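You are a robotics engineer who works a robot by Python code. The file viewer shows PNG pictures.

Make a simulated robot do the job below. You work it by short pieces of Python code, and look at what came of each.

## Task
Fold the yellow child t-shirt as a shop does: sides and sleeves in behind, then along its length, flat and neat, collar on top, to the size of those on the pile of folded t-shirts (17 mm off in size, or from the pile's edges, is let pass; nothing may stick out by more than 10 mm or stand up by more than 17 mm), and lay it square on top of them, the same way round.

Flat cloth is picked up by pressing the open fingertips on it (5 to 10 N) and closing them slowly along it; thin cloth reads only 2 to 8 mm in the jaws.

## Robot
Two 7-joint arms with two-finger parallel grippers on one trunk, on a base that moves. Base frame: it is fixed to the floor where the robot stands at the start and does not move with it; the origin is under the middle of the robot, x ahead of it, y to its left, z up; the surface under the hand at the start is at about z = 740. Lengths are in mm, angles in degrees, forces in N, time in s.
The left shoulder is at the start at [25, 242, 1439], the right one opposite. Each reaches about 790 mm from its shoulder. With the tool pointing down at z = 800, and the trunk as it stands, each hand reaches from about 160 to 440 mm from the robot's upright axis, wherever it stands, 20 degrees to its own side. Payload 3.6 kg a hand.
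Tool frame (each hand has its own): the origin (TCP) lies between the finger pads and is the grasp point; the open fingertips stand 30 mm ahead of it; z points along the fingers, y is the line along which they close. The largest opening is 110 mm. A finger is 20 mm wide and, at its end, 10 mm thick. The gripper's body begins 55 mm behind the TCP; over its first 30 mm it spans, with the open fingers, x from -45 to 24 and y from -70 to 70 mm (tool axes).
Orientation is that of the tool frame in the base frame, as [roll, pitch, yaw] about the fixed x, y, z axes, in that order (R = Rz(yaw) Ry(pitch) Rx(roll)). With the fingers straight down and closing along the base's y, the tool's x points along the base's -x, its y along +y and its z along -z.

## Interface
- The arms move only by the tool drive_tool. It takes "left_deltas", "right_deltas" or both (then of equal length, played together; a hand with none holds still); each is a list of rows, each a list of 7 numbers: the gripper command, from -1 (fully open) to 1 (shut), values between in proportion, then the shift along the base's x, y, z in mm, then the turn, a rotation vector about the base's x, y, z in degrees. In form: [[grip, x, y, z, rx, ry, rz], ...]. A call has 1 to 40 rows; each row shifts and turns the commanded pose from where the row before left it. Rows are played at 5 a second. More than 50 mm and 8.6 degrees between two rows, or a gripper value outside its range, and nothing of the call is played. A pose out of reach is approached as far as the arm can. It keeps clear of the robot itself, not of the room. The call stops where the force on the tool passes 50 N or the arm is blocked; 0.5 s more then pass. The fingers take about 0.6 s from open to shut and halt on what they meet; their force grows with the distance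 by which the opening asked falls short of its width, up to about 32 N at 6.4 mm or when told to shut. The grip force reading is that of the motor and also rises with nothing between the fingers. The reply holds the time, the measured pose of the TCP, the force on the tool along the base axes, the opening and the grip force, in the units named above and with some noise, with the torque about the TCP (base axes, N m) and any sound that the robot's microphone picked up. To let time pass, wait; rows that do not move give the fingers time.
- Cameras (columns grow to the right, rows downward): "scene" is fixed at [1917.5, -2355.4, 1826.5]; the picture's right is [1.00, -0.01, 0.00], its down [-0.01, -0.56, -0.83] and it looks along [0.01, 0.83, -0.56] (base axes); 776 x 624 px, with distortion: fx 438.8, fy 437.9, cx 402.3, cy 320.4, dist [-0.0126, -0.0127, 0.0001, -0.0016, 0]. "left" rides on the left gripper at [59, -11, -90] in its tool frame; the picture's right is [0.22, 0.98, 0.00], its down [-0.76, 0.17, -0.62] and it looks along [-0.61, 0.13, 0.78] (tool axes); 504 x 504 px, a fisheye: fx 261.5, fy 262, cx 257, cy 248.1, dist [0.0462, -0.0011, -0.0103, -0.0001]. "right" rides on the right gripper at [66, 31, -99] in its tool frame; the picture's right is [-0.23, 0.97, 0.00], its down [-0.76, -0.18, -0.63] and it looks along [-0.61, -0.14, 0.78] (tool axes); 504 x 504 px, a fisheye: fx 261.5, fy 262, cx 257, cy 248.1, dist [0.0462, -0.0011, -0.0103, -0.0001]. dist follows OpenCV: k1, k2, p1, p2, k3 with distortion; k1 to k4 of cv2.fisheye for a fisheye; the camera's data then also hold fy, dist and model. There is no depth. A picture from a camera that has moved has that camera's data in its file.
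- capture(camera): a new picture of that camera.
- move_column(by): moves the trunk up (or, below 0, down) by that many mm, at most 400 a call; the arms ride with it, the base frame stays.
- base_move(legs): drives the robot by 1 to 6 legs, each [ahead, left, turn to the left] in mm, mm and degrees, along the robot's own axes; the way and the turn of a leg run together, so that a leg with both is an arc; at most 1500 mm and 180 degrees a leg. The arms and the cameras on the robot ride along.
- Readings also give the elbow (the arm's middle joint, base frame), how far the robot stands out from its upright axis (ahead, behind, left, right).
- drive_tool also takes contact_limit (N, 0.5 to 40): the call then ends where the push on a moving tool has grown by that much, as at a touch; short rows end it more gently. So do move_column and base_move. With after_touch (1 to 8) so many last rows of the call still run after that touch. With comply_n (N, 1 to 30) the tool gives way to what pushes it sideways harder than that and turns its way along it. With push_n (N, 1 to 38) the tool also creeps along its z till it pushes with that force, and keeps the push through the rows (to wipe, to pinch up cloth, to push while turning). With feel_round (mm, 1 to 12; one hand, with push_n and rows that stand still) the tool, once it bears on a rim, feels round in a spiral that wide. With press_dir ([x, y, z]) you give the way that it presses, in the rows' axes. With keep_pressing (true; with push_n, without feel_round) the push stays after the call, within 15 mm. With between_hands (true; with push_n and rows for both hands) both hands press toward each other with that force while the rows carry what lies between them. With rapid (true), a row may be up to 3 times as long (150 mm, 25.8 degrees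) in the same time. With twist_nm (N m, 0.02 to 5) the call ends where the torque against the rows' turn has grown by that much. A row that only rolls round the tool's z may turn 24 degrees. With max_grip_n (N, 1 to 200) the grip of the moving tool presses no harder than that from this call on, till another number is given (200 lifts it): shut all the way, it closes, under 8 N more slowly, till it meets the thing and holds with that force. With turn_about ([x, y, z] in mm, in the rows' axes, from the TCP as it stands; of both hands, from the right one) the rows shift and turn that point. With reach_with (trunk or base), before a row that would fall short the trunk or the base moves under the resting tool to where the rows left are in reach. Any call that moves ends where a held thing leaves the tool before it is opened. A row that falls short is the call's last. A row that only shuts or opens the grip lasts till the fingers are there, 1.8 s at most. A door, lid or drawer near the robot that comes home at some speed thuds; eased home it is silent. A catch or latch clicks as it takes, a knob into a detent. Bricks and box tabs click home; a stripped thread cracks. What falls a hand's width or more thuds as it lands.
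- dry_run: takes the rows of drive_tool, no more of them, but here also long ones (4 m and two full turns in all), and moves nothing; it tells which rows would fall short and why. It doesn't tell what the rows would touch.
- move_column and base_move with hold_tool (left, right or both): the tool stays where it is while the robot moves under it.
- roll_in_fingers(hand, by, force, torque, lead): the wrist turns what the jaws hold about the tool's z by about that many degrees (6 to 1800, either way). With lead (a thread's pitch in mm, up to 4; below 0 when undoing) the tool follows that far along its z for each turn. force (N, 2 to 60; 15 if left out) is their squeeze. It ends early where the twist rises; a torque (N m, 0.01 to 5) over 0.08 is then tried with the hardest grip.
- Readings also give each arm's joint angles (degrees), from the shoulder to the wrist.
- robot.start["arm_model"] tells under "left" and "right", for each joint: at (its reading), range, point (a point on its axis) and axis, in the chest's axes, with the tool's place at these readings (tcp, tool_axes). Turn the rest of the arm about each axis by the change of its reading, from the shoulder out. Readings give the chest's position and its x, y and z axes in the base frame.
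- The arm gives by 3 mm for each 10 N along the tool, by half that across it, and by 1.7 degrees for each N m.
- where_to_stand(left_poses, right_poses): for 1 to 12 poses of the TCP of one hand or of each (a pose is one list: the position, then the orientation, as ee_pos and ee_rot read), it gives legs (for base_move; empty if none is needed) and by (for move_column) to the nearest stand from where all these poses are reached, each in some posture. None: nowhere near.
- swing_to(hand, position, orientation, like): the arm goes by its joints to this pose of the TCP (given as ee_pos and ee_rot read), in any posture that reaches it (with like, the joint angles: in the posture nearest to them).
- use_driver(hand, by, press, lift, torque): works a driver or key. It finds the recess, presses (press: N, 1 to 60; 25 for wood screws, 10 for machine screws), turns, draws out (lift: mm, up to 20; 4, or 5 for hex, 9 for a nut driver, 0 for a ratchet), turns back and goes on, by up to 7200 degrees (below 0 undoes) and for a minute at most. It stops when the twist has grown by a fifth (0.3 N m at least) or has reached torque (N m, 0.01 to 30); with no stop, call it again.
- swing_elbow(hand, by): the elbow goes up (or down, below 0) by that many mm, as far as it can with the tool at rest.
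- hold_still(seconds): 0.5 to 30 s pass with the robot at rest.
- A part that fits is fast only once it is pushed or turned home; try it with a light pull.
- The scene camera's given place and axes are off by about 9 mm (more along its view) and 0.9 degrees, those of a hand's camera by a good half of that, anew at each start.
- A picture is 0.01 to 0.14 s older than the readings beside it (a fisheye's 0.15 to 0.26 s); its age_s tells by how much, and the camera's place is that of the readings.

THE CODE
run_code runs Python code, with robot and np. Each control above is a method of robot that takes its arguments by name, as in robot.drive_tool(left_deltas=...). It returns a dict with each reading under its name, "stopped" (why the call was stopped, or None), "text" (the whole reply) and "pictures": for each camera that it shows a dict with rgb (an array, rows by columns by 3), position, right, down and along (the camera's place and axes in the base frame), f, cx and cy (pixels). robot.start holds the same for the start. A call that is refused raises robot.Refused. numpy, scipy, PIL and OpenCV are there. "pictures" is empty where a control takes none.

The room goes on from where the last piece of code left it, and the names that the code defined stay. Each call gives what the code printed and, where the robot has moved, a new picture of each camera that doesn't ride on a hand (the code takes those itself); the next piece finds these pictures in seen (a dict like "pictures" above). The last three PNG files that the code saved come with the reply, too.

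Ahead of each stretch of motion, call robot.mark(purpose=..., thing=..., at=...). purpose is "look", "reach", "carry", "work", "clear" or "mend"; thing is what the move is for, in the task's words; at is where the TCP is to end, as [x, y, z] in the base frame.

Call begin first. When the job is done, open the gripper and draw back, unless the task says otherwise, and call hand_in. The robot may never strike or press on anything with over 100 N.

Request:
begin()

```text
The code runs in /workdir/runs/start0.
time: 0.0
left_ee_pos: [349.9, 12.0, 995.8]
left_ee_rot: [-179.6, -0.1, -179.7]
left_contact_force: [0.0, 0.0, 0.0]
left_ft_torque: [0.0, 0.0, 0.0]
left_width: 110.0
left_grip_force: 0.0
left_joint angles: [29.4, 6.6, -58.7, 88.6, 69.5, -120.9, 100.5]
left_elbow: [188.0, 252.9, 1171.0]
right_ee_pos: [367.0, -299.6, 975.4]
right_ee_rot: [179.8, 0.1, -179.7]
right_contact_force: [0.0, 0.0, 0.0]
right_ft_torque: [0.0, 0.0, 0.0]
right_width: 110.0
right_grip_force: 0.1
right_joint angles: [8.1, -6.8, 17.4, 97.3, 125.8, 127.7, 115.8]
right_elbow: [92.0, -213.3, 1133.9]
trunk travel left (down, up): [-552.0, 211.0]
robot x, y, heading: [0.8, 0.9, -0.1]
stands out: [420.0, 270.0, 320.0, 370.0]
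chest position: [5.5, -0.1, 1438.7]
chest axes: [[0.9999, 0.0, -0.0147], [0.0, 1.0, 0.0001], [0.0147, -0.0001, 0.9999]]
at 0 s; pictures: scene
```

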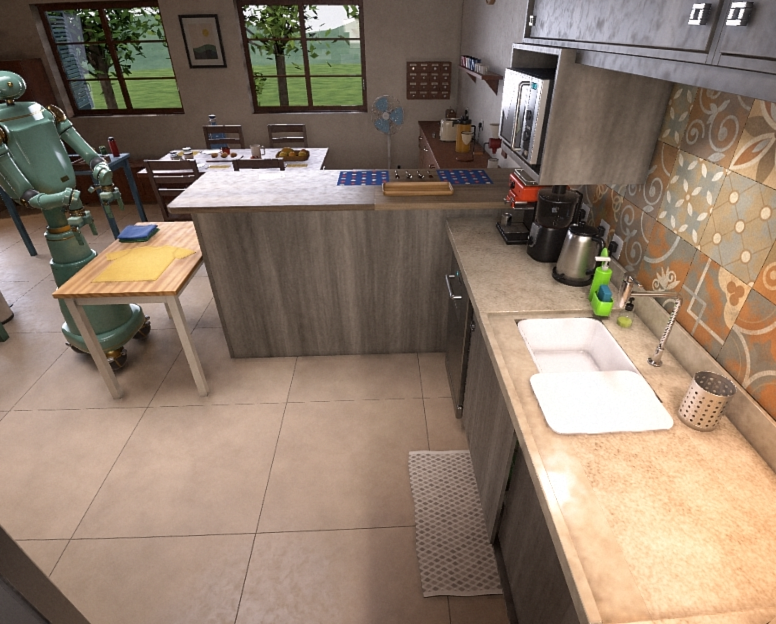

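```python
from PIL import Image
import cv2
print(robot.start.keys())
print(robot.start['arm_model'])
P={}
for c in ['scene','left','right']:
    r=robot.capture(camera=c)
    p=r['pictures'][c]; P[c]=p
    print(c,{k:v for k,v in p.items() if k!='rgb'})
    if c!='scene': Image.fromarray(p['rgb']).resize((1008,1008),Image.LANCZOS).save(f'{c}.png')
Image.fromarray(P['scene']['rgb'][190:330,30:230]).resize((1200,840),Image.LANCZOS).save('scene.png')
```

```text
dict_keys(['stopped', 'text', 'time', 'left_ee_pos', 'left_ee_rot', 'left_contact_force', 'left_ft_torque', 'left_width', 'left_grip_force', 'left_joint angles', 'left_elbow', 'right_ee_pos', 'right_ee_rot', 'right_contact_force', 'right_ft_torque', 'right_width', 'right_grip_force', 'right_joint angles', 'right_elbow', 'trunk travel left (down, up)', 'robot x, y, heading', 'stands out', 'chest position', 'chest axes', 'pictures', 'arm_model'])
{'left': {'at': [29.42, 6.65, -58.73, 88.61, 69.53, -120.94, 100.46], 'range': [[-66.0, 170.0], [-23.0, 147.0], [-147.0, 147.0], [2.0, 144.0], [-164.0, 164.0], [-164.0, 164.0], [-172.0, 172.0]], 'point': [[19.6, 173.8, 0.2], [19.6, 241.8, 0.2], [65.2, 252.6, -80.7], [186.5, 253.1, -264.7], [247.6, 179.2, -276.4], [347.9, 13.5, -247.5], [348.6, 13.1, -302.5]], 'axis': [[0.0, -1.0, 0.0001], [0.8709, 0.0, 0.4915], [-0.4882, -0.1157, 0.865], [-0.7149, -0.5156, -0.4724], [-0.5123, 0.8459, -0.1479], [-0.8588, 0.1565, 0.4879], [-0.0131, 0.0069, 0.9999]], 'slides': [False, False, False, False, False, False, False], 'tcp': [350.4, 12.2, -437.4], 'tool_axes': [[-0.9999, -0.005, -0.0131], [-0.0049, 1.0, -0.007], [0.0131, -0.0069, -0.9999]]}, 'right': {'at': [8.08, -6.84, 17.37, 97.29, 125.81, 127.71, 115.8], 'range': [[-66.0, 170.0], [-23.0, 147.0], [-147.0, 147.0], [2.0, 144.0], [-164.0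, 164.0], [-164.0, 164.0], [-172.0, 172.0]], 'point': [[19.6, -173.6, 0.3], [19.6, -241.6, 0.3], [32.6, -230.5, -91.7], [90.9, -213.1, -303.5], [183.6, -239.3, -311.0], [364.7, -299.8, -267.3], [365.6, -299.6, -322.3]], 'axis': [[0.0, -1.0, 0.0001], [-0.99, 0.0, -0.1408], [0.1398, 0.119, -0.983], [-0.2795, -0.9476, -0.1545], [0.9245, -0.3091, 0.2232], [0.7861, 0.382, -0.486], [0.0168, 0.0027, -0.9999]], 'slides': [False, False, False, False, False, False, False], 'tcp': [367.9, -299.3, -457.3], 'tool_axes': [[-0.9999, -0.0048, -0.0168], [-0.0049, 1.0, 0.0026], [0.0168, 0.0027, -0.9999]]}}
scene {'position': array([ 1917.5, -2355.4,  1826.5]), 'right': array([ 0.9999, -0.0114,  0.    ]), 'down': array([-0.0064, -0.5591, -0.8291]), 'along': array([ 0.0094,  0.829 , -0.5592]), 'f': 438.8, 'cx': 402.3, 'cy': 320.4, 'fy': 437.9, 'dist': array([-0.0126, -0.0127,  0.0001, -0.0016,  0.    ]), 'model': 'radial', 'age_s': 0.035}
left {'position': array([ 290.8,    1.7, 1086. ]), 'right': array([-0.2244,  0.9745, -0.0081]), 'down': array([0.7631, 0.1809, 0.6205]), 'along': array([ 0.606 ,  0.133 , -0.7843]), 'f': 261.5, 'cx': 257.0, 'cy': 248.1, 'fy': 262.0, 'dist': array([ 0.0462, -0.0011, -0.0103, -0.0001]), 'model': 'fisheye', 'age_s': 0.188}
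right {'position': array([ 301. , -269.7, 1074.1]), 'right': array([0.2248, 0.9744, 0.0092]), 'down': array([ 0.7577, -0.1807,  0.6271]), 'along': array([ 0.6127, -0.1341, -0.779 ]), 'f': 261.5, 'cx': 257.0, 'cy': 248.1, 'fy': 262.0, 'dist': array([ 0.0462, -0.0011, -0.0103, -0.0001]), 'model': 'fisheye', 'age_s': 0.19}
at 0 s; pictures: left.png, right.png, scene.png
```

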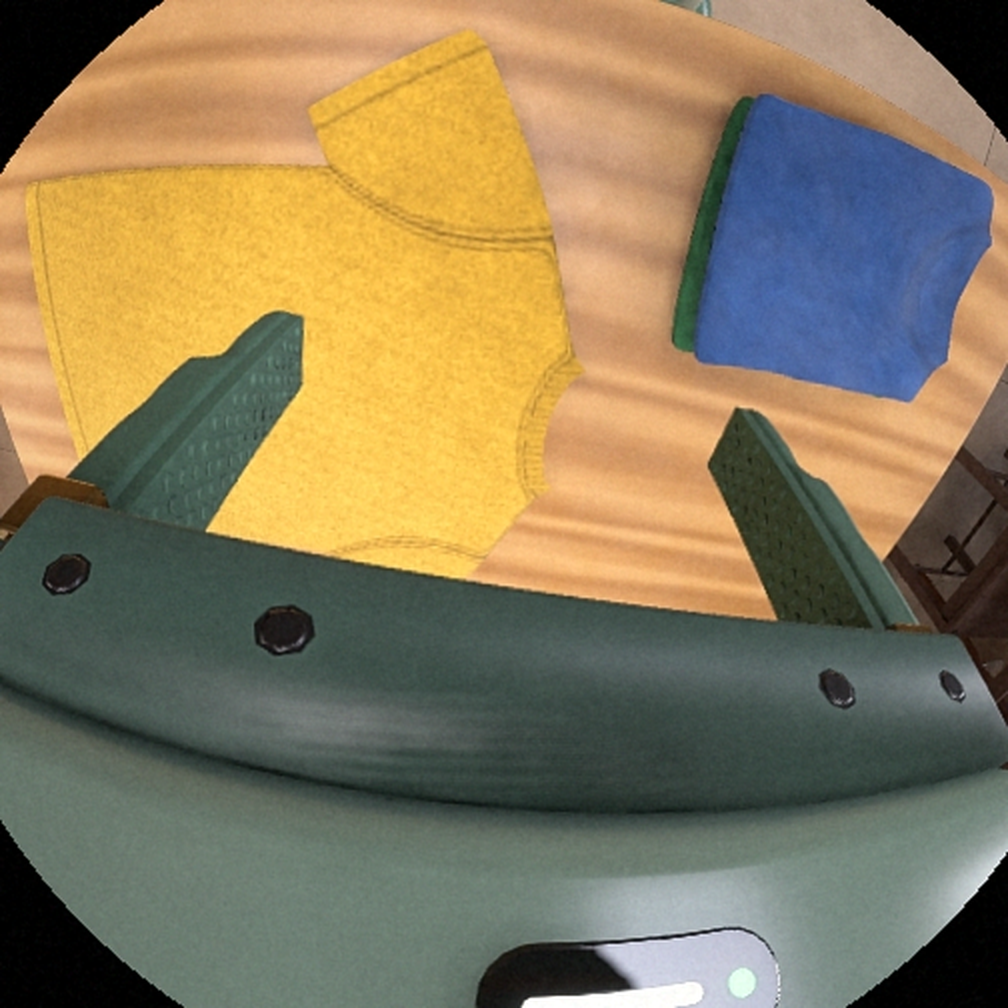

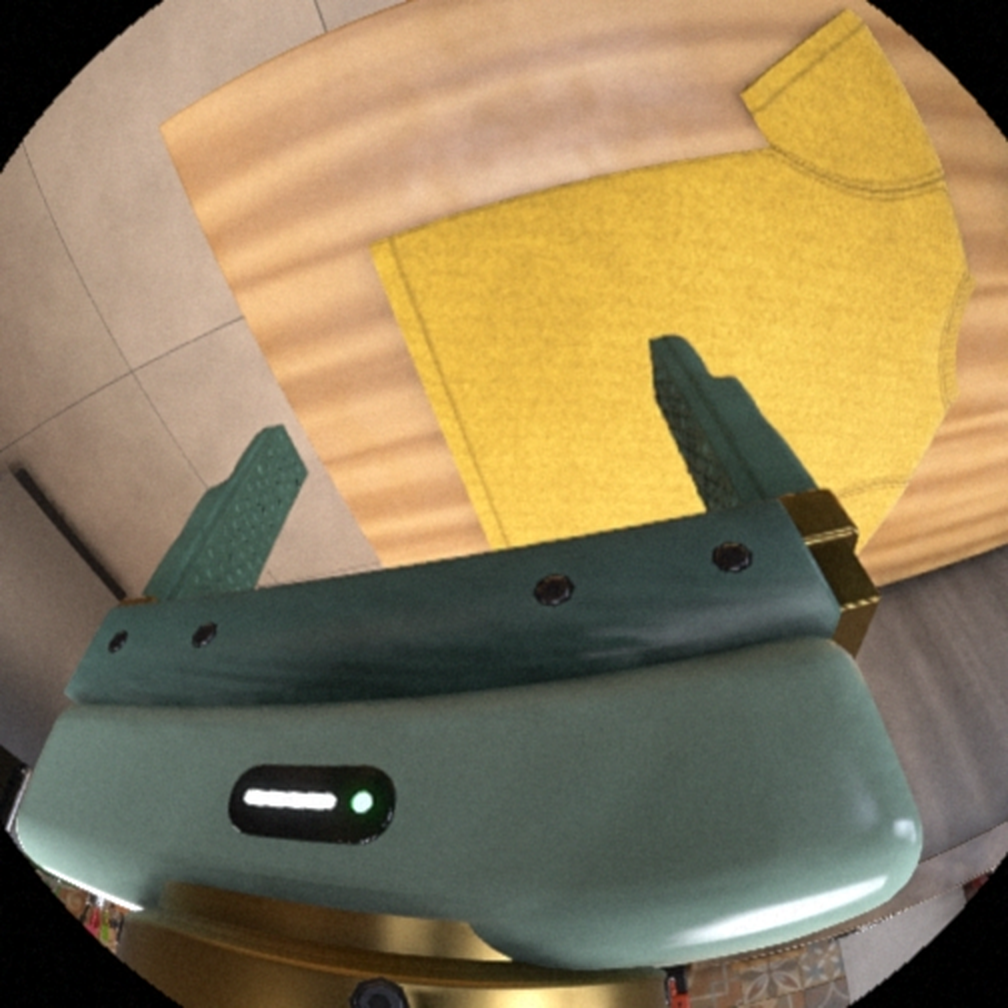

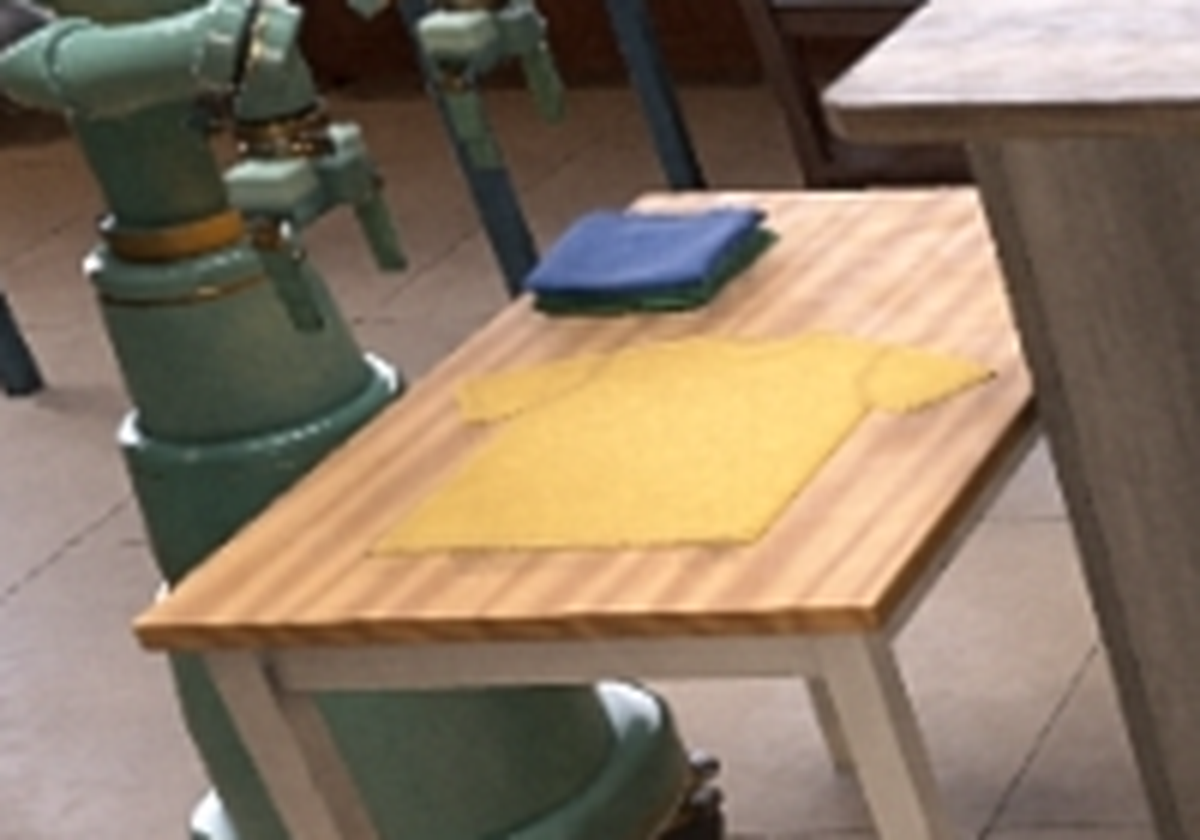

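```python
from PIL import ImageDraw
from scipy.spatial.transform import Rotation as Rot
def proj(p,X):
    X=np.asarray(X,float); d=X-p['position']
    x=d@p['right']; y=d@p['down']; z=d@p['along']
    k=p['dist']
    if p['model']=='fisheye':
        r=np.hypot(x,y); th=np.arctan2(r,z)
        td=th*(1+k[0]*th**2+k[1]*th**4+k[2]*th**6+k[3]*th**8)
        s=td/np.maximum(r,1e-9)
        u=p['f']*x*s+p['cx']; v=p['fy']*y*s+p['cy']
        bad=th>1.45
        u=np.where(bad,-1000,u); v=np.where(bad,-1000,v)
    else:
        a=x/z;b=y/z;r2=a*a+b*b
        f=1+k[0]*r2+k[1]*r2**2+k[4]*r2**3
        u=p['f']*(a*f+2*k[2]*a*b+k[3]*(r2+2*a*a))+p['cx']
        v=p['fy']*(b*f+k[2]*(r2+2*b*b)+2*k[3]*a*b)+p['cy']
    return np.stack([u,v],-1)
def ray(p,u,v):
    K=np.array([[p['f'],0,p['cx']],[0,p['fy'],p['cy']],[0,0,1]])
    pt=np.array([[[u,v]]],float)
    if p['model']=='fisheye':
        a=(u-p['cx'])/p['f']; b=(v-p['cy'])/p['fy']; td=np.hypot(a,b); th=td;k=p['dist']
        for _ in range(20): th=td/(1+k[0]*th**2+k[1]*th**4+k[2]*th**6+k[3]*th**8)
        d=np.array([a/max(td,1e-9)*np.sin(th),b/max(td,1e-9)*np.sin(th),np.cos(th)])
    else:
        a,b=cv2.undistortPoints(pt,K,np.array(p['dist']))[0,0]; d=np.array([a,b,1])
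    d=d[0]*p['right']+d[1]*p['down']+d[2]*p['along']
    return d/np.linalg.norm(d)
def hit(p,u,v,z=740):
    d=ray(p,u,v); t=(z-p['position'][2])/d[2]; return p['position']+t*d
def tri(obs):
    A=np.zeros((3,3));b=np.zeros(3)
    for p,u,v in obs:
        d=ray(p,u,v);M=np.eye(3)-np.outer(d,d);A+=M;b+=M@p['position']
    X=np.linalg.solve(A,b)
    return X,[np.round(proj(p,X)-[u,v],1) for p,u,v in obs]
def ortho(p,z=740,xr=(150,800),yr=(-500,450),s=1.2,grid=50,name=None):
    # picture up = +x, picture left = +y
    W=int((yr[1]-yr[0])*s);H=int((xr[1]-xr[0])*s)
    jj,ii=np.meshgrid(np.arange(W),np.arange(H))
    X=np.stack([xr[1]-ii/s,yr[1]-jj/s,np.full(ii.shape,float(z))],-1)
    uv=proj(p,X).astype(np.float32)
    im=cv2.remap(p['rgb'],uv[...,0],uv[...,1],cv2.INTER_CUBIC)
    if not grid: 
        if name: Image.fromarray(im).save(name)
        return im
    I=Image.fromarray(im);D=ImageDraw.Draw(I,'RGBA')
    for x in range(int(np.ceil(xr[0]/grid))*grid,xr[1]+1,grid):
        i=(xr[1]-x)*s;D.line([(0,i),(W,i)],fill=(0,255,255,70));D.text((2,i),str(x),fill=(255,255,255,255))
    for y in range(int(np.ceil(yr[0]/grid))*grid,yr[1]+1,grid):
        j=(yr[1]-y)*s;D.line([(j,0),(j,H)],fill=(0,255,255,70));D.text((j+2,2),str(y),fill=(255,255,255,255))
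    if name: I.save(name)
    return I
P0=dict(P)
for c in P: ortho(P[c],xr=(100,850),yr=(-550,550),name=f'o_{c}.png')
```

```text
at 0 s; pictures: o_scene.png, o_left.png, o_right.png
```

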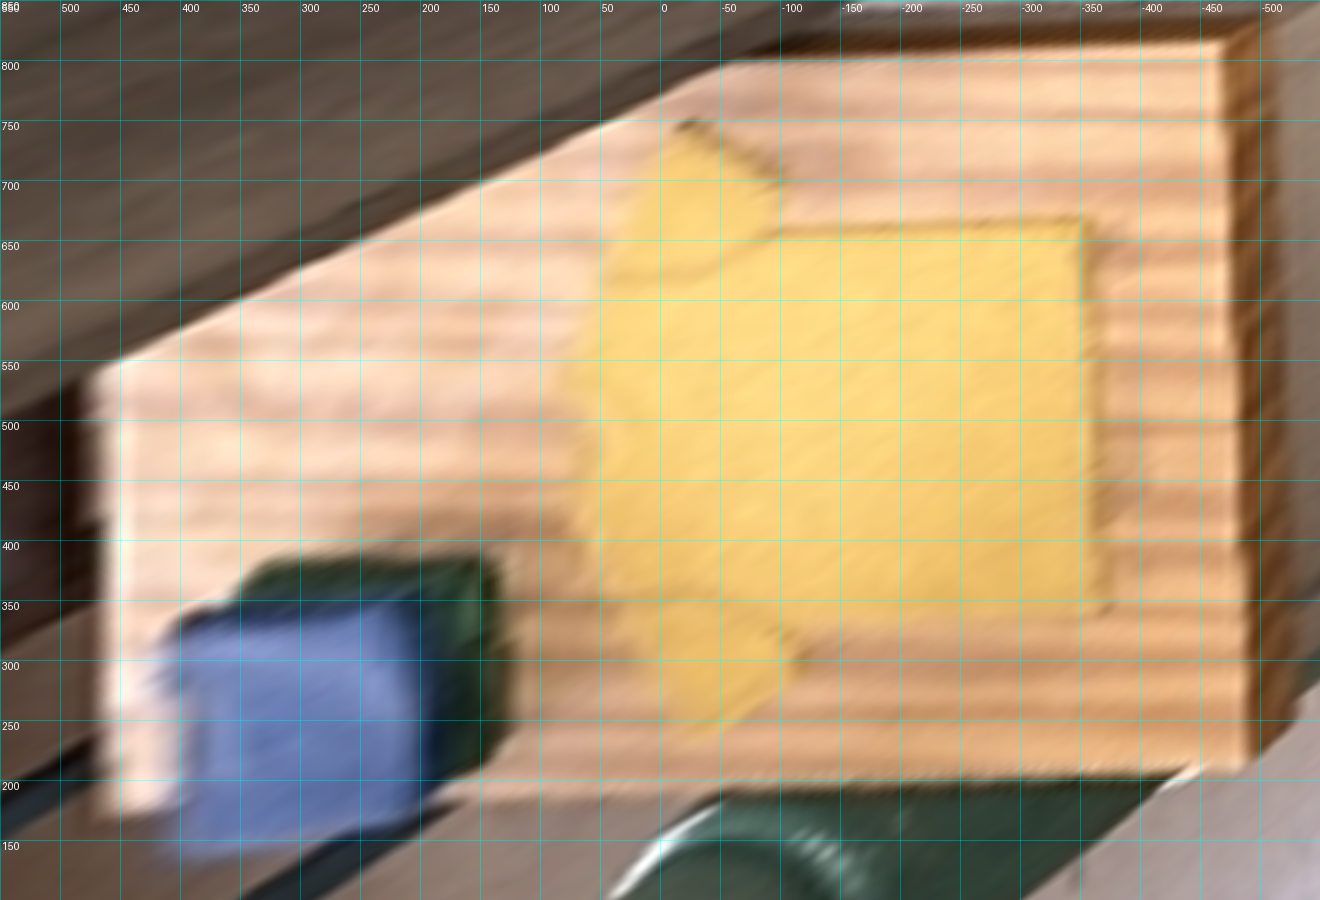

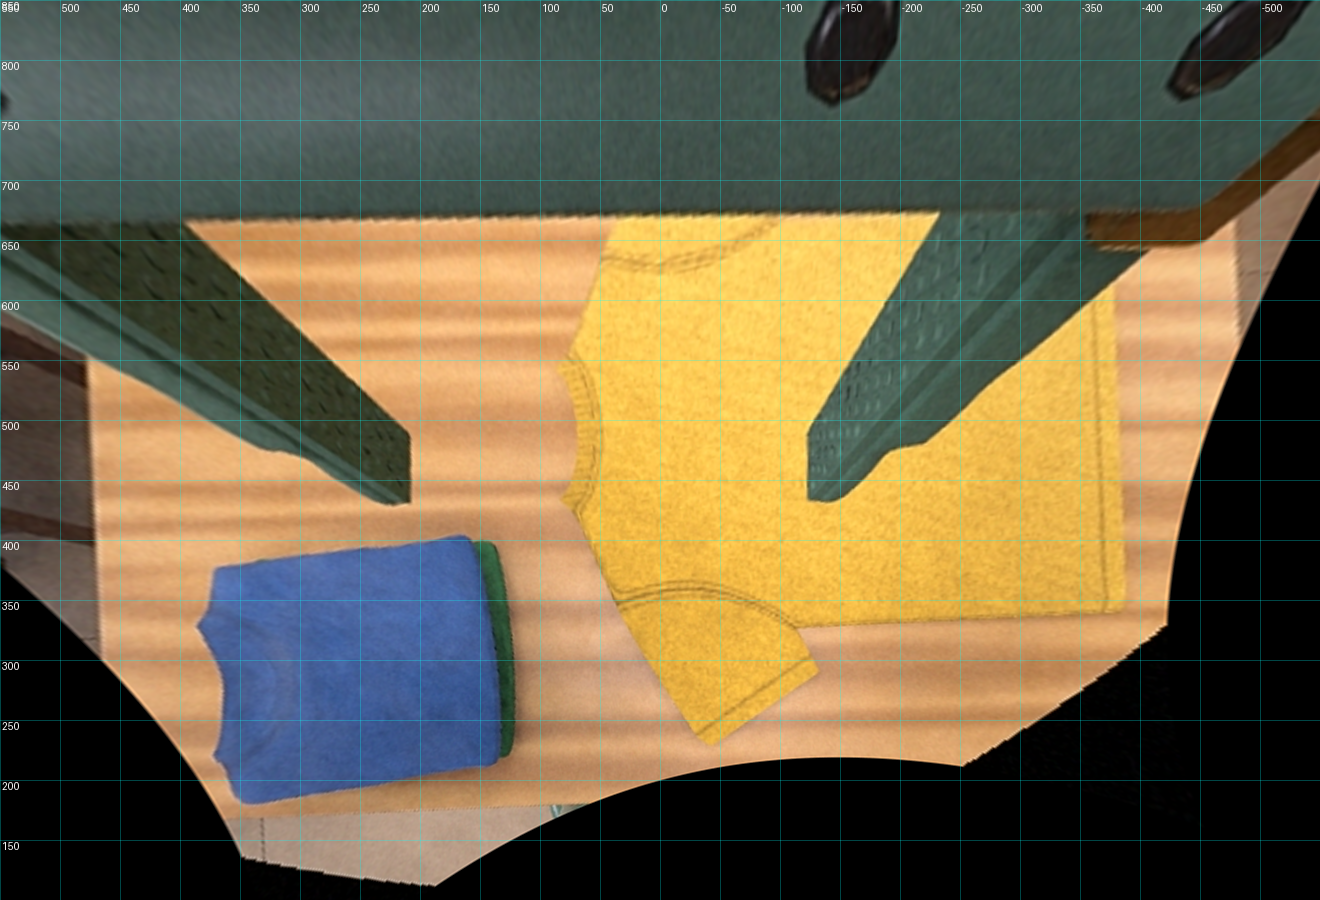

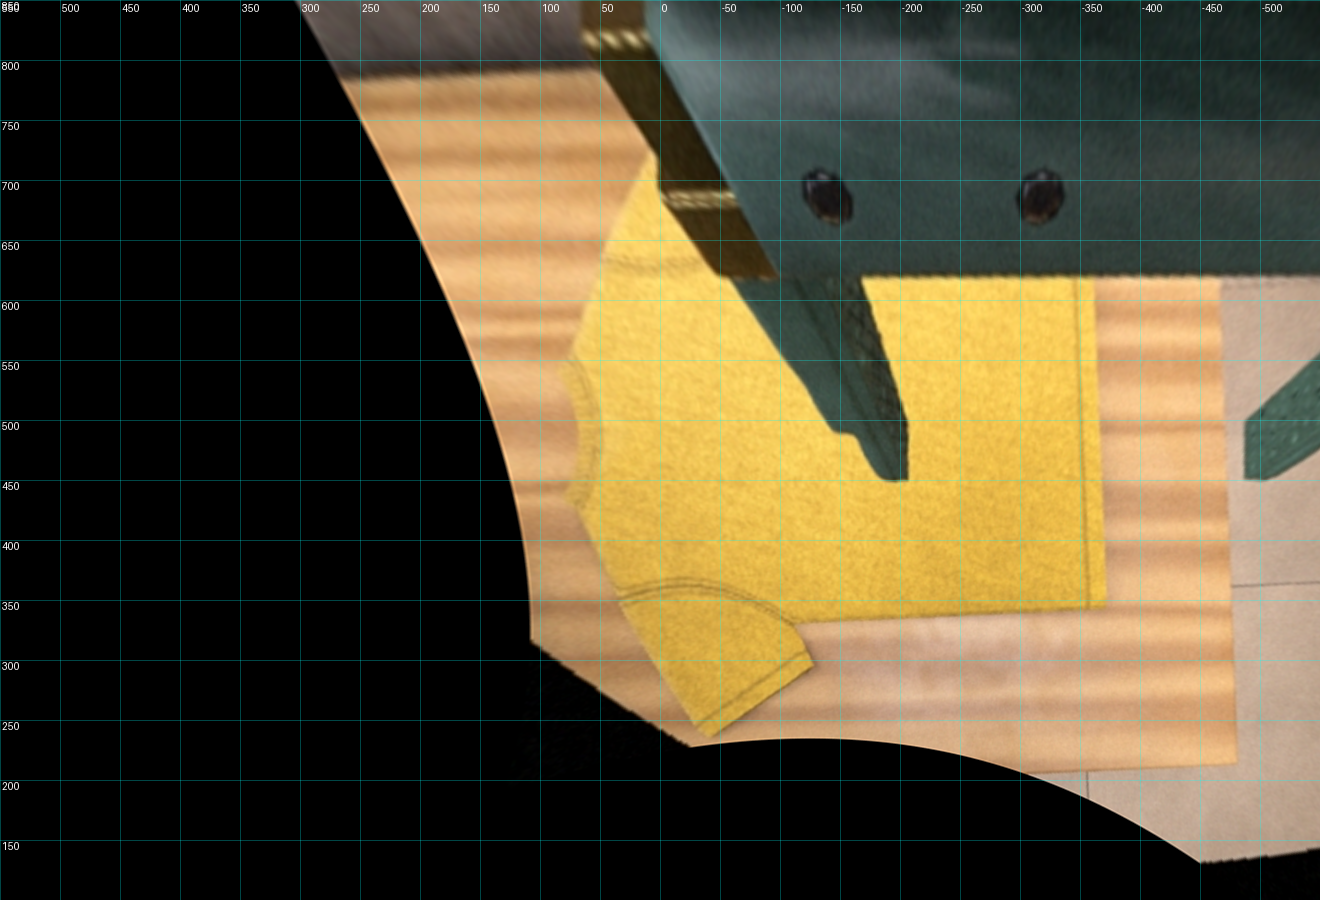

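```python
def cap(c,n=4):
    ps=[robot.capture(camera=c)['pictures'][c] for _ in range(n)]
    p=dict(ps[-1]); p['rgb']=np.clip(np.mean([q['rgb'].astype(float) for q in ps],0)+.5,0,255).astype(np.uint8)
    return p
P0={c:cap(c,6) for c in ['scene','left','right']}
ortho(P0['left'],z=742,xr=(380,620),yr=(-60,140),s=4,grid=20,name='a.png')
im=ortho(P0['left'],z=775,xr=(160,420),yr=(90,380),s=3.5,grid=0)
im=np.clip((im.astype(float)-20)*1.6,0,255).astype(np.uint8); Image.fromarray(im).save('b.png')
Image.fromarray(P0['scene']['rgb'][215:255,110:170]).resize((1200,800),Image.BICUBIC).save('c.png')
```

```text
at 0 s; pictures: a.png, b.png, c.png
```

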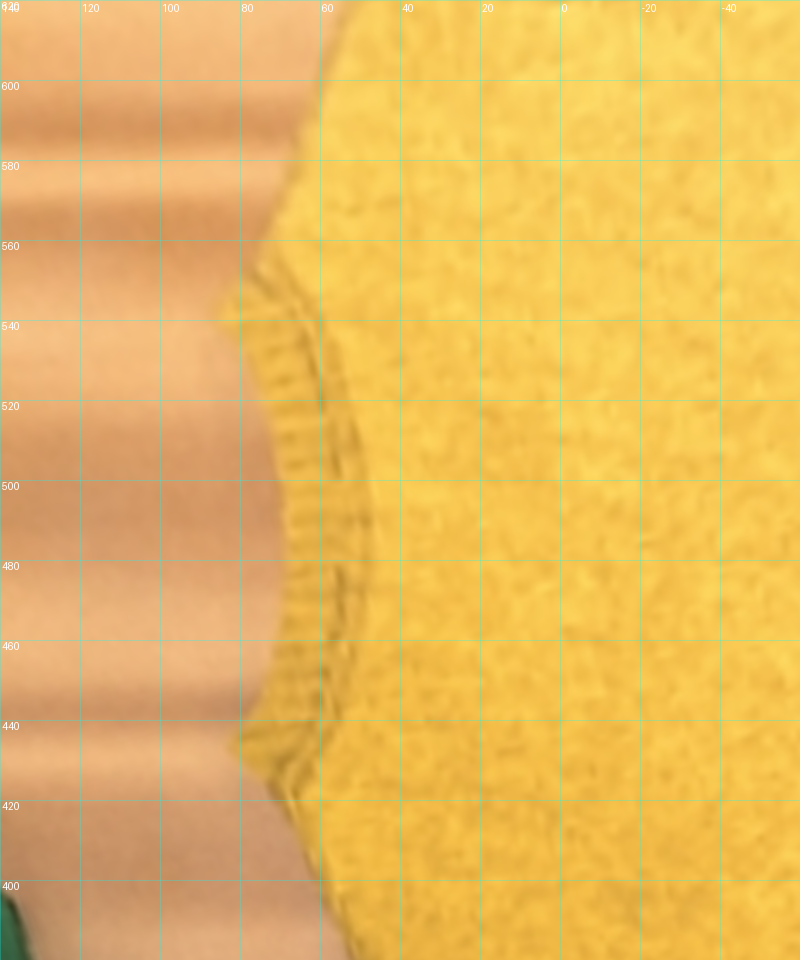

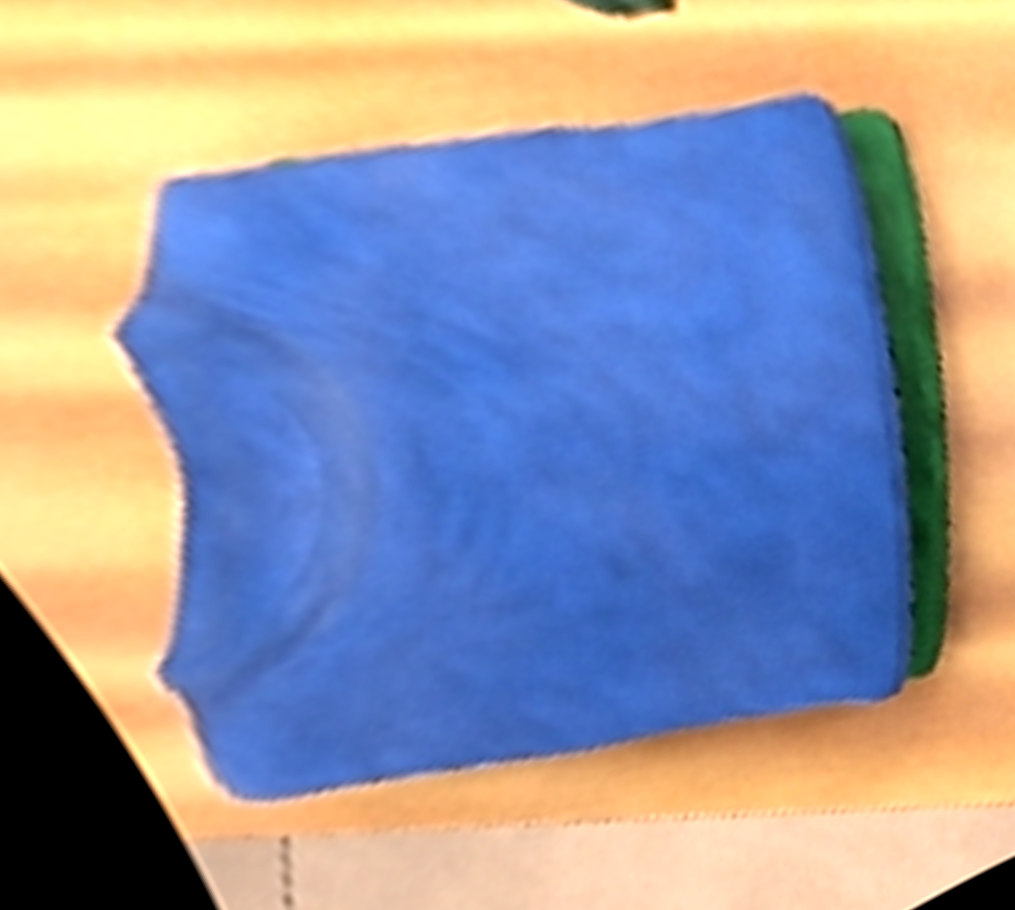

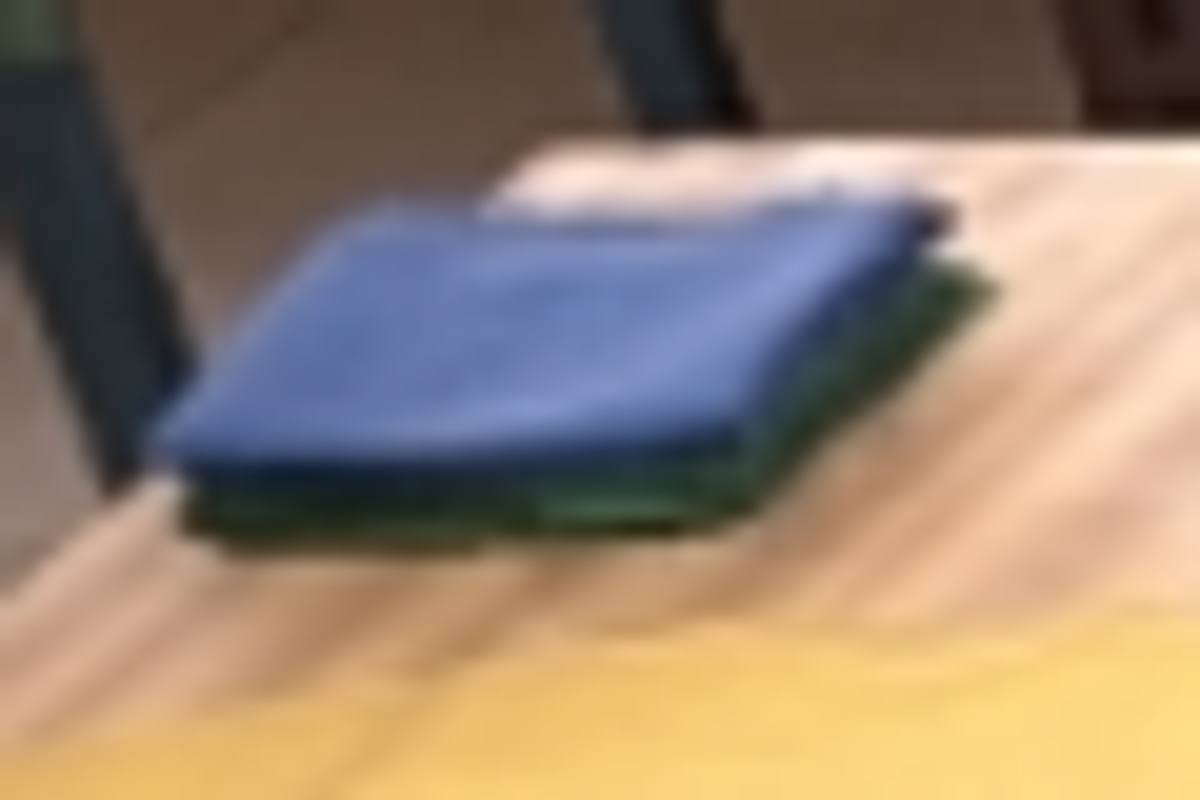

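```python
S=P0['scene']
Image.fromarray(S['rgb'][150:400,130:330]).resize((1000,1250),Image.BICUBIC).save('c.png')
b=hit(S,232,357,0);print('counter foot',b)
for z in [900,950,1000,1050,1100]:
    print(z,hit(S,168,207,z).round(),hit(S,207,170,z).round(),hit(S,191,213,z-30).round())
for lp,rp in [([[735,-50,770,180,0,90],[440,-50,775,180,0,90]],[[655,-345,770,180,0,90],[500,-345,775,180,0,90]]),
              ([[735,-50,770,180,0,-90],[440,-50,775,180,0,-90]],[[655,-345,770,180,0,-90],[500,-345,775,180,0,-90]]),
              ([[260,-70,770,180,0,90],[560,-50,775,180,0,90]],[[350,-345,770,180,0,90],[500,-345,775,180,0,90]])]:
    print(robot.where_to_stand(left_poses=lp,right_poses=rp)['text'])
```

```text
counter foot [815.14928716 -69.48261296   0.        ]
900 [503. 289. 900.] [ 444. 1126.  900.] [647. 263. 870.]
950 [579. 147. 950.] [523. 938. 950.] [714. 126. 920.]
1000 [ 655.    4. 1000.] [ 603.  750. 1000.] [780. -11. 970.]
1050 [ 732. -139. 1050.] [ 682.  562. 1050.] [ 846. -148. 1020.]
1100 [ 808. -282. 1100.] [ 762.  374. 1100.] [ 913. -285. 1070.]
legs: None
by: None
legs: None
by: None
legs: [[0.0, -75.0, 0.0], [0.0, 0.0, -15.0]]
by: -300.0
at 0 s; pictures: scene, c.png
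```

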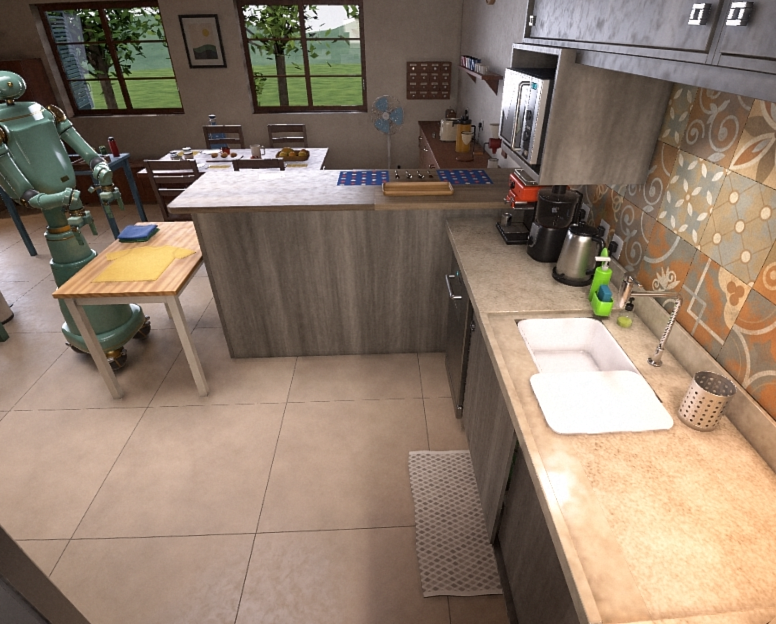

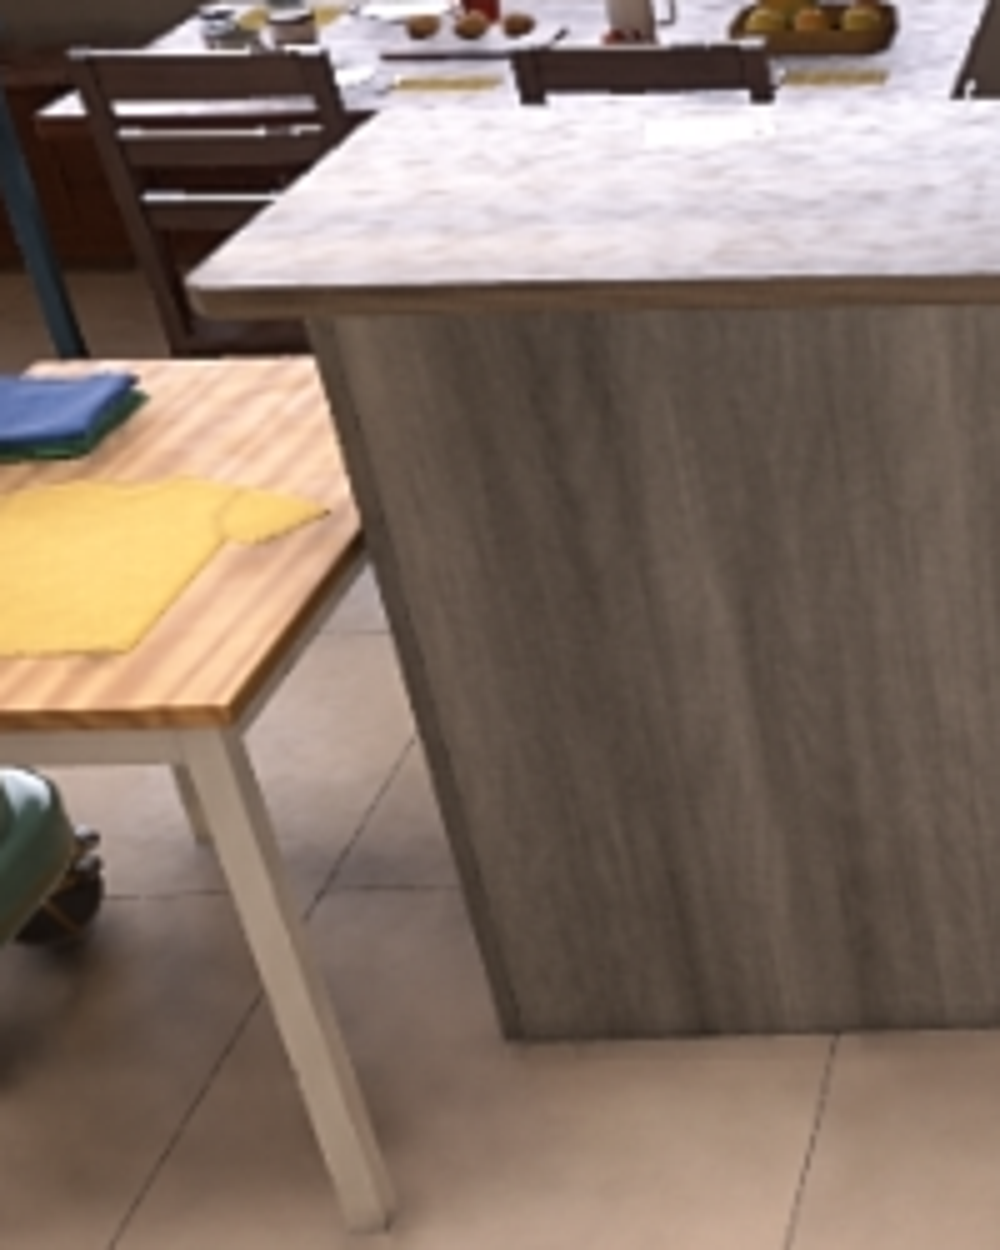

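```python
Image.fromarray(S['rgb'][60:410,0:250]).resize((1000,1400),Image.BICUBIC).save('c.png')
ortho(S,z=30,xr=(-500,900),yr=(-700,700),s=0.8,grid=100,name='a.png')
print('legs',hit(S,117,397,0).round(),hit(S,205,395,0).round())
def eul(R): return Rot.from_matrix(R).as_euler('xyz',degrees=True)
def Rm(e): return Rot.from_euler('xyz',e,degrees=True).as_matrix()
def Ry(a): return Rot.from_euler('y',a,degrees=True).as_matrix()
def Rx(a): return Rot.from_euler('x',a,degrees=True).as_matrix()
def Rz(a): return Rot.from_euler('z',a,degrees=True).as_matrix()
RL=Rm([180,0,90]);RR=Rm([180,0,-90])
def ps(p,R): return [float(v) for v in list(p)+list(eul(R))]
lp=[ps([255,-45,770],RL),ps([80,-53,790],RL),ps([232,-50,920],Ry(20)@RL),ps([410,-45,775],Ry(50)@RL)]
rp=[ps([365,-352,770],RR),ps([190,-360,790],RR),ps([330,-355,775],Ry(50)@RR)]
print(robot.where_to_stand(left_poses=lp,right_poses=rp)['text'])
lp=[ps([555,-35,770],RL),ps([410,-40,920],Ry(-20)@RL),ps([230,-45,775],Ry(-50)@RL)]
rp=[ps([475,-340,770],RR),ps([340,-345,775],Ry(-50)@RR)]
print(robot.where_to_stand(left_poses=lp,right_poses=rp)['text'])
```

```text
legs [ 246. -444.    0.] [ 766. -430.    0.]
legs: None
by: None
legs: [[-75.0, -225.0, 0.0]]
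by: -300.0
at 0 s; pictures: scene, c.png, a.png
```

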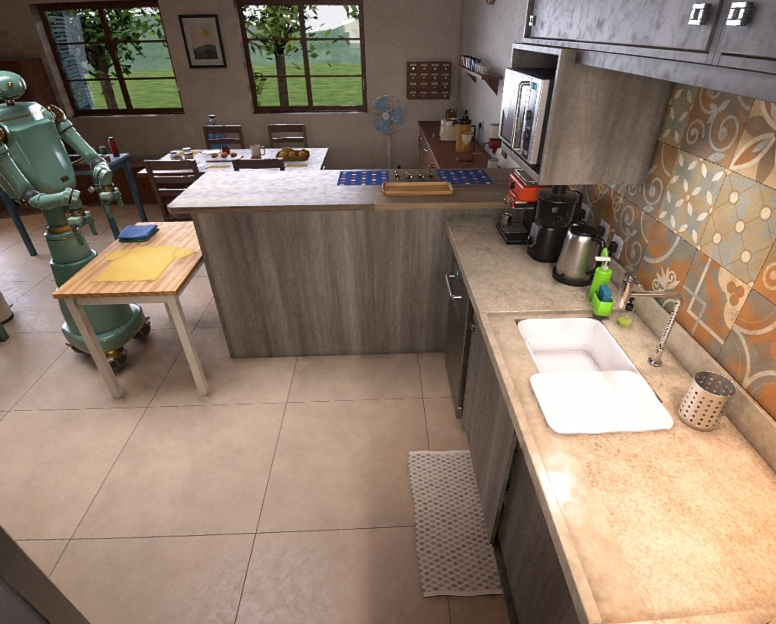

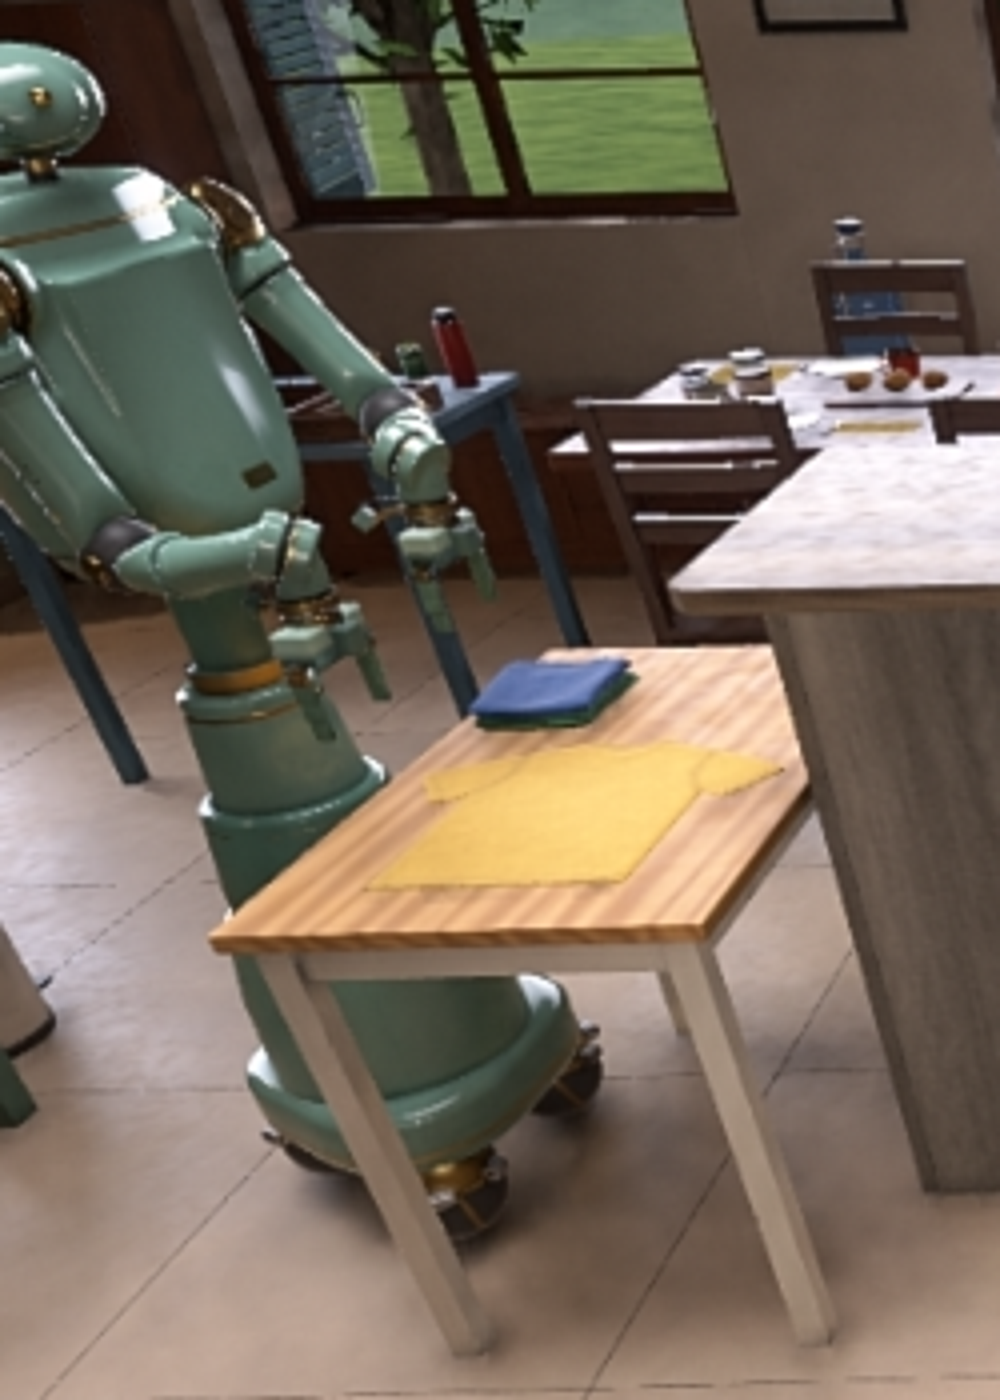

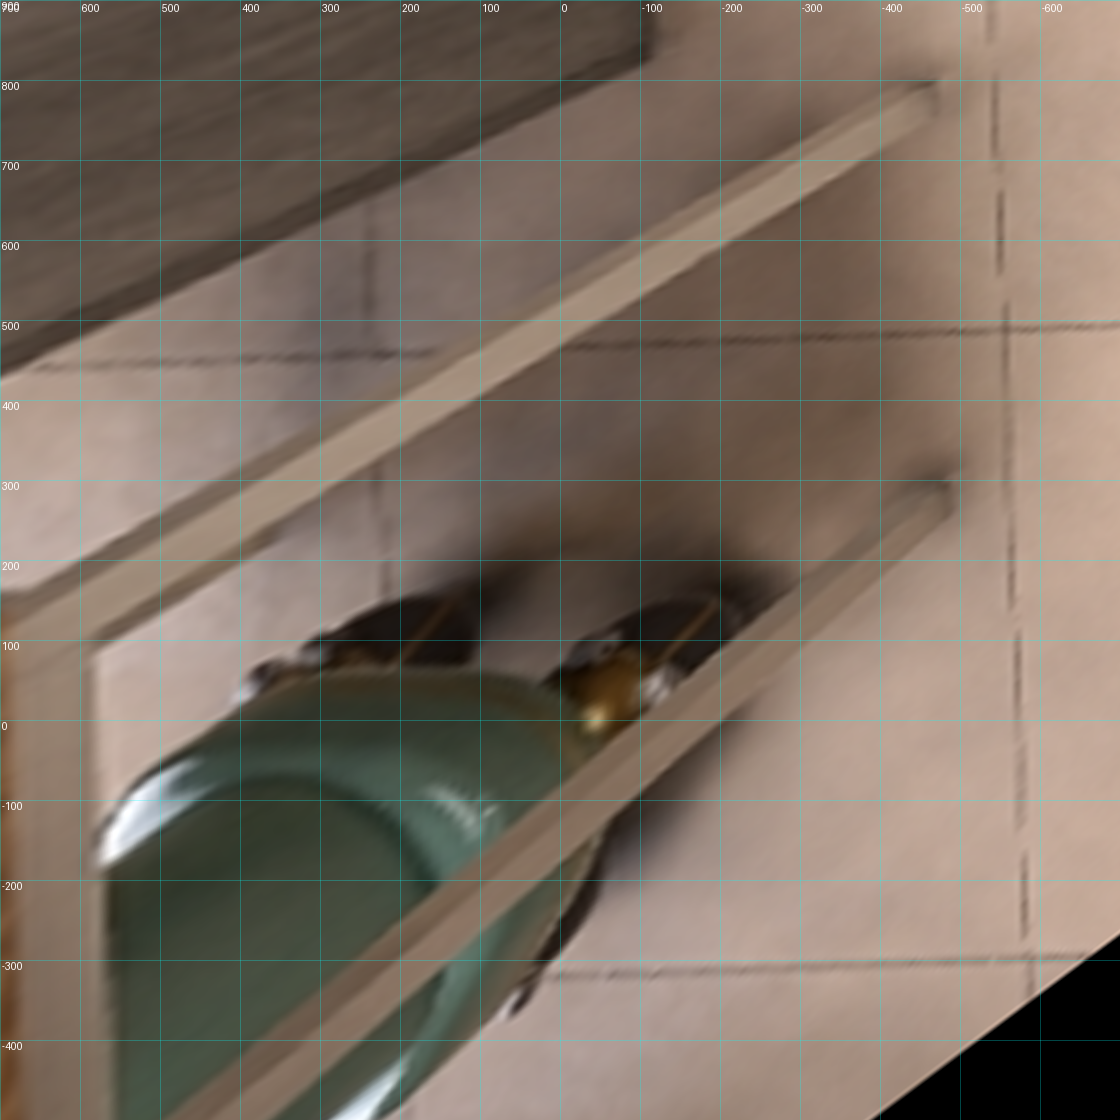

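```python
from scipy.optimize import least_squares
print(hit(S,13,320,0).round(),hit(S,8,338,0).round(),hit(S,0,341,0).round(),hit(S,0,360,0).round(),hit(S,0,380,0).round())
AM=robot.start['arm_model']
def fk(h,q,pts=False):
    m=AM[h];R=np.eye(3);t=np.zeros(3);J=[];AX=[]
    for i in range(7):
        a=np.array(m['axis'][i]);a=a/np.linalg.norm(a);p=np.array(m['point'][i])
        J.append(R@p+t);AX.append(R@a)
        Ri=cv2.Rodrigues(a*np.radians(q[i]-m['at'][i]))[0]
        t=R@(p-Ri@p)+t;R=R@Ri
    P_=R@np.array(m['tcp'])+t;RT=R@np.array(m['tool_axes']).T
    return (P_,RT,np.array(J),np.array(AX)) if pts else (P_,RT)
print(fk('left',AM['left']['at']))
for name,lp,rp in [('grasp',[ps([255,-45,770],RL)],[ps([365,-352,770],RR)]),
   ('grasp+pull',[ps([255,-45,770],RL),ps([80,-53,790],RL)],[ps([365,-352,770],RR),ps([190,-360,790],RR)]),
   ('end50',[ps([410,-45,775],Ry(50)@RL)],[ps([330,-355,775],Ry(50)@RR)]),
   ('all30',[ps([255,-45,770],RL),ps([80,-53,790],RL),ps([410,-45,775],Ry(30)@RL)],[ps([365,-352,770],RR),ps([190,-360,790],RR),ps([330,-355,775],Ry(30)@RR)]),
   ('all40 short',[ps([255,-45,770],RL),ps([120,-53,830],RL),ps([410,-45,775],Ry(40)@RL)],[ps([365,-352,770],RR),ps([200,-360,800],RR),ps([330,-355,775],Ry(40)@RR)]),
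   ('far direct',[ps([725,-35,770],RL)],[ps([650,-340,770],RR)]),
   ('far 660',[ps([660,-35,770],RL)],[ps([590,-340,770],RR)]),
   ('far 620',[ps([620,-35,770],RL)],[ps([550,-340,770],RR)]),
   ]:
    print(name,robot.where_to_stand(left_poses=lp,right_poses=rp)['text'].replace('\n',' '))
```

```text
[-995.  392.    0.] [-864.  160.   -0.] [-897.  124.    0.] [-736.  -90.    0.] [-586. -290.    0.]
(array([ 350.4,   12.2, -437.4]), array([[-0.9999, -0.0049,  0.0131],
       [-0.005 ,  1.    , -0.0069],
       [-0.0131, -0.007 , -0.9999]]))
grasp legs: [] by: -200.0
grasp+pull legs: [[-75.0, -225.0, 0.0]] by: -200.0
end50 legs: [] by: -500.0
all30 legs: [[-75.0, -600.0, 0.0], [0.0, 0.0, 15.0]] by: -500.0
all40 short legs: [[-75.0, -600.0, 0.0], [0.0, 0.0, 15.0]] by: -500.0
far direct legs: [[450.0, -675.0, 0.0], [0.0, 0.0, 30.0]] by: -400.0
far 660 legs: [[75.0, -150.0, 0.0], [0.0, 0.0, -15.0]] by: -300.0
far 620 legs: [[75.0, -75.0, 0.0], [0.0, 0.0, -15.0]] by: -300.0
at 0 s; pictures: scene
```

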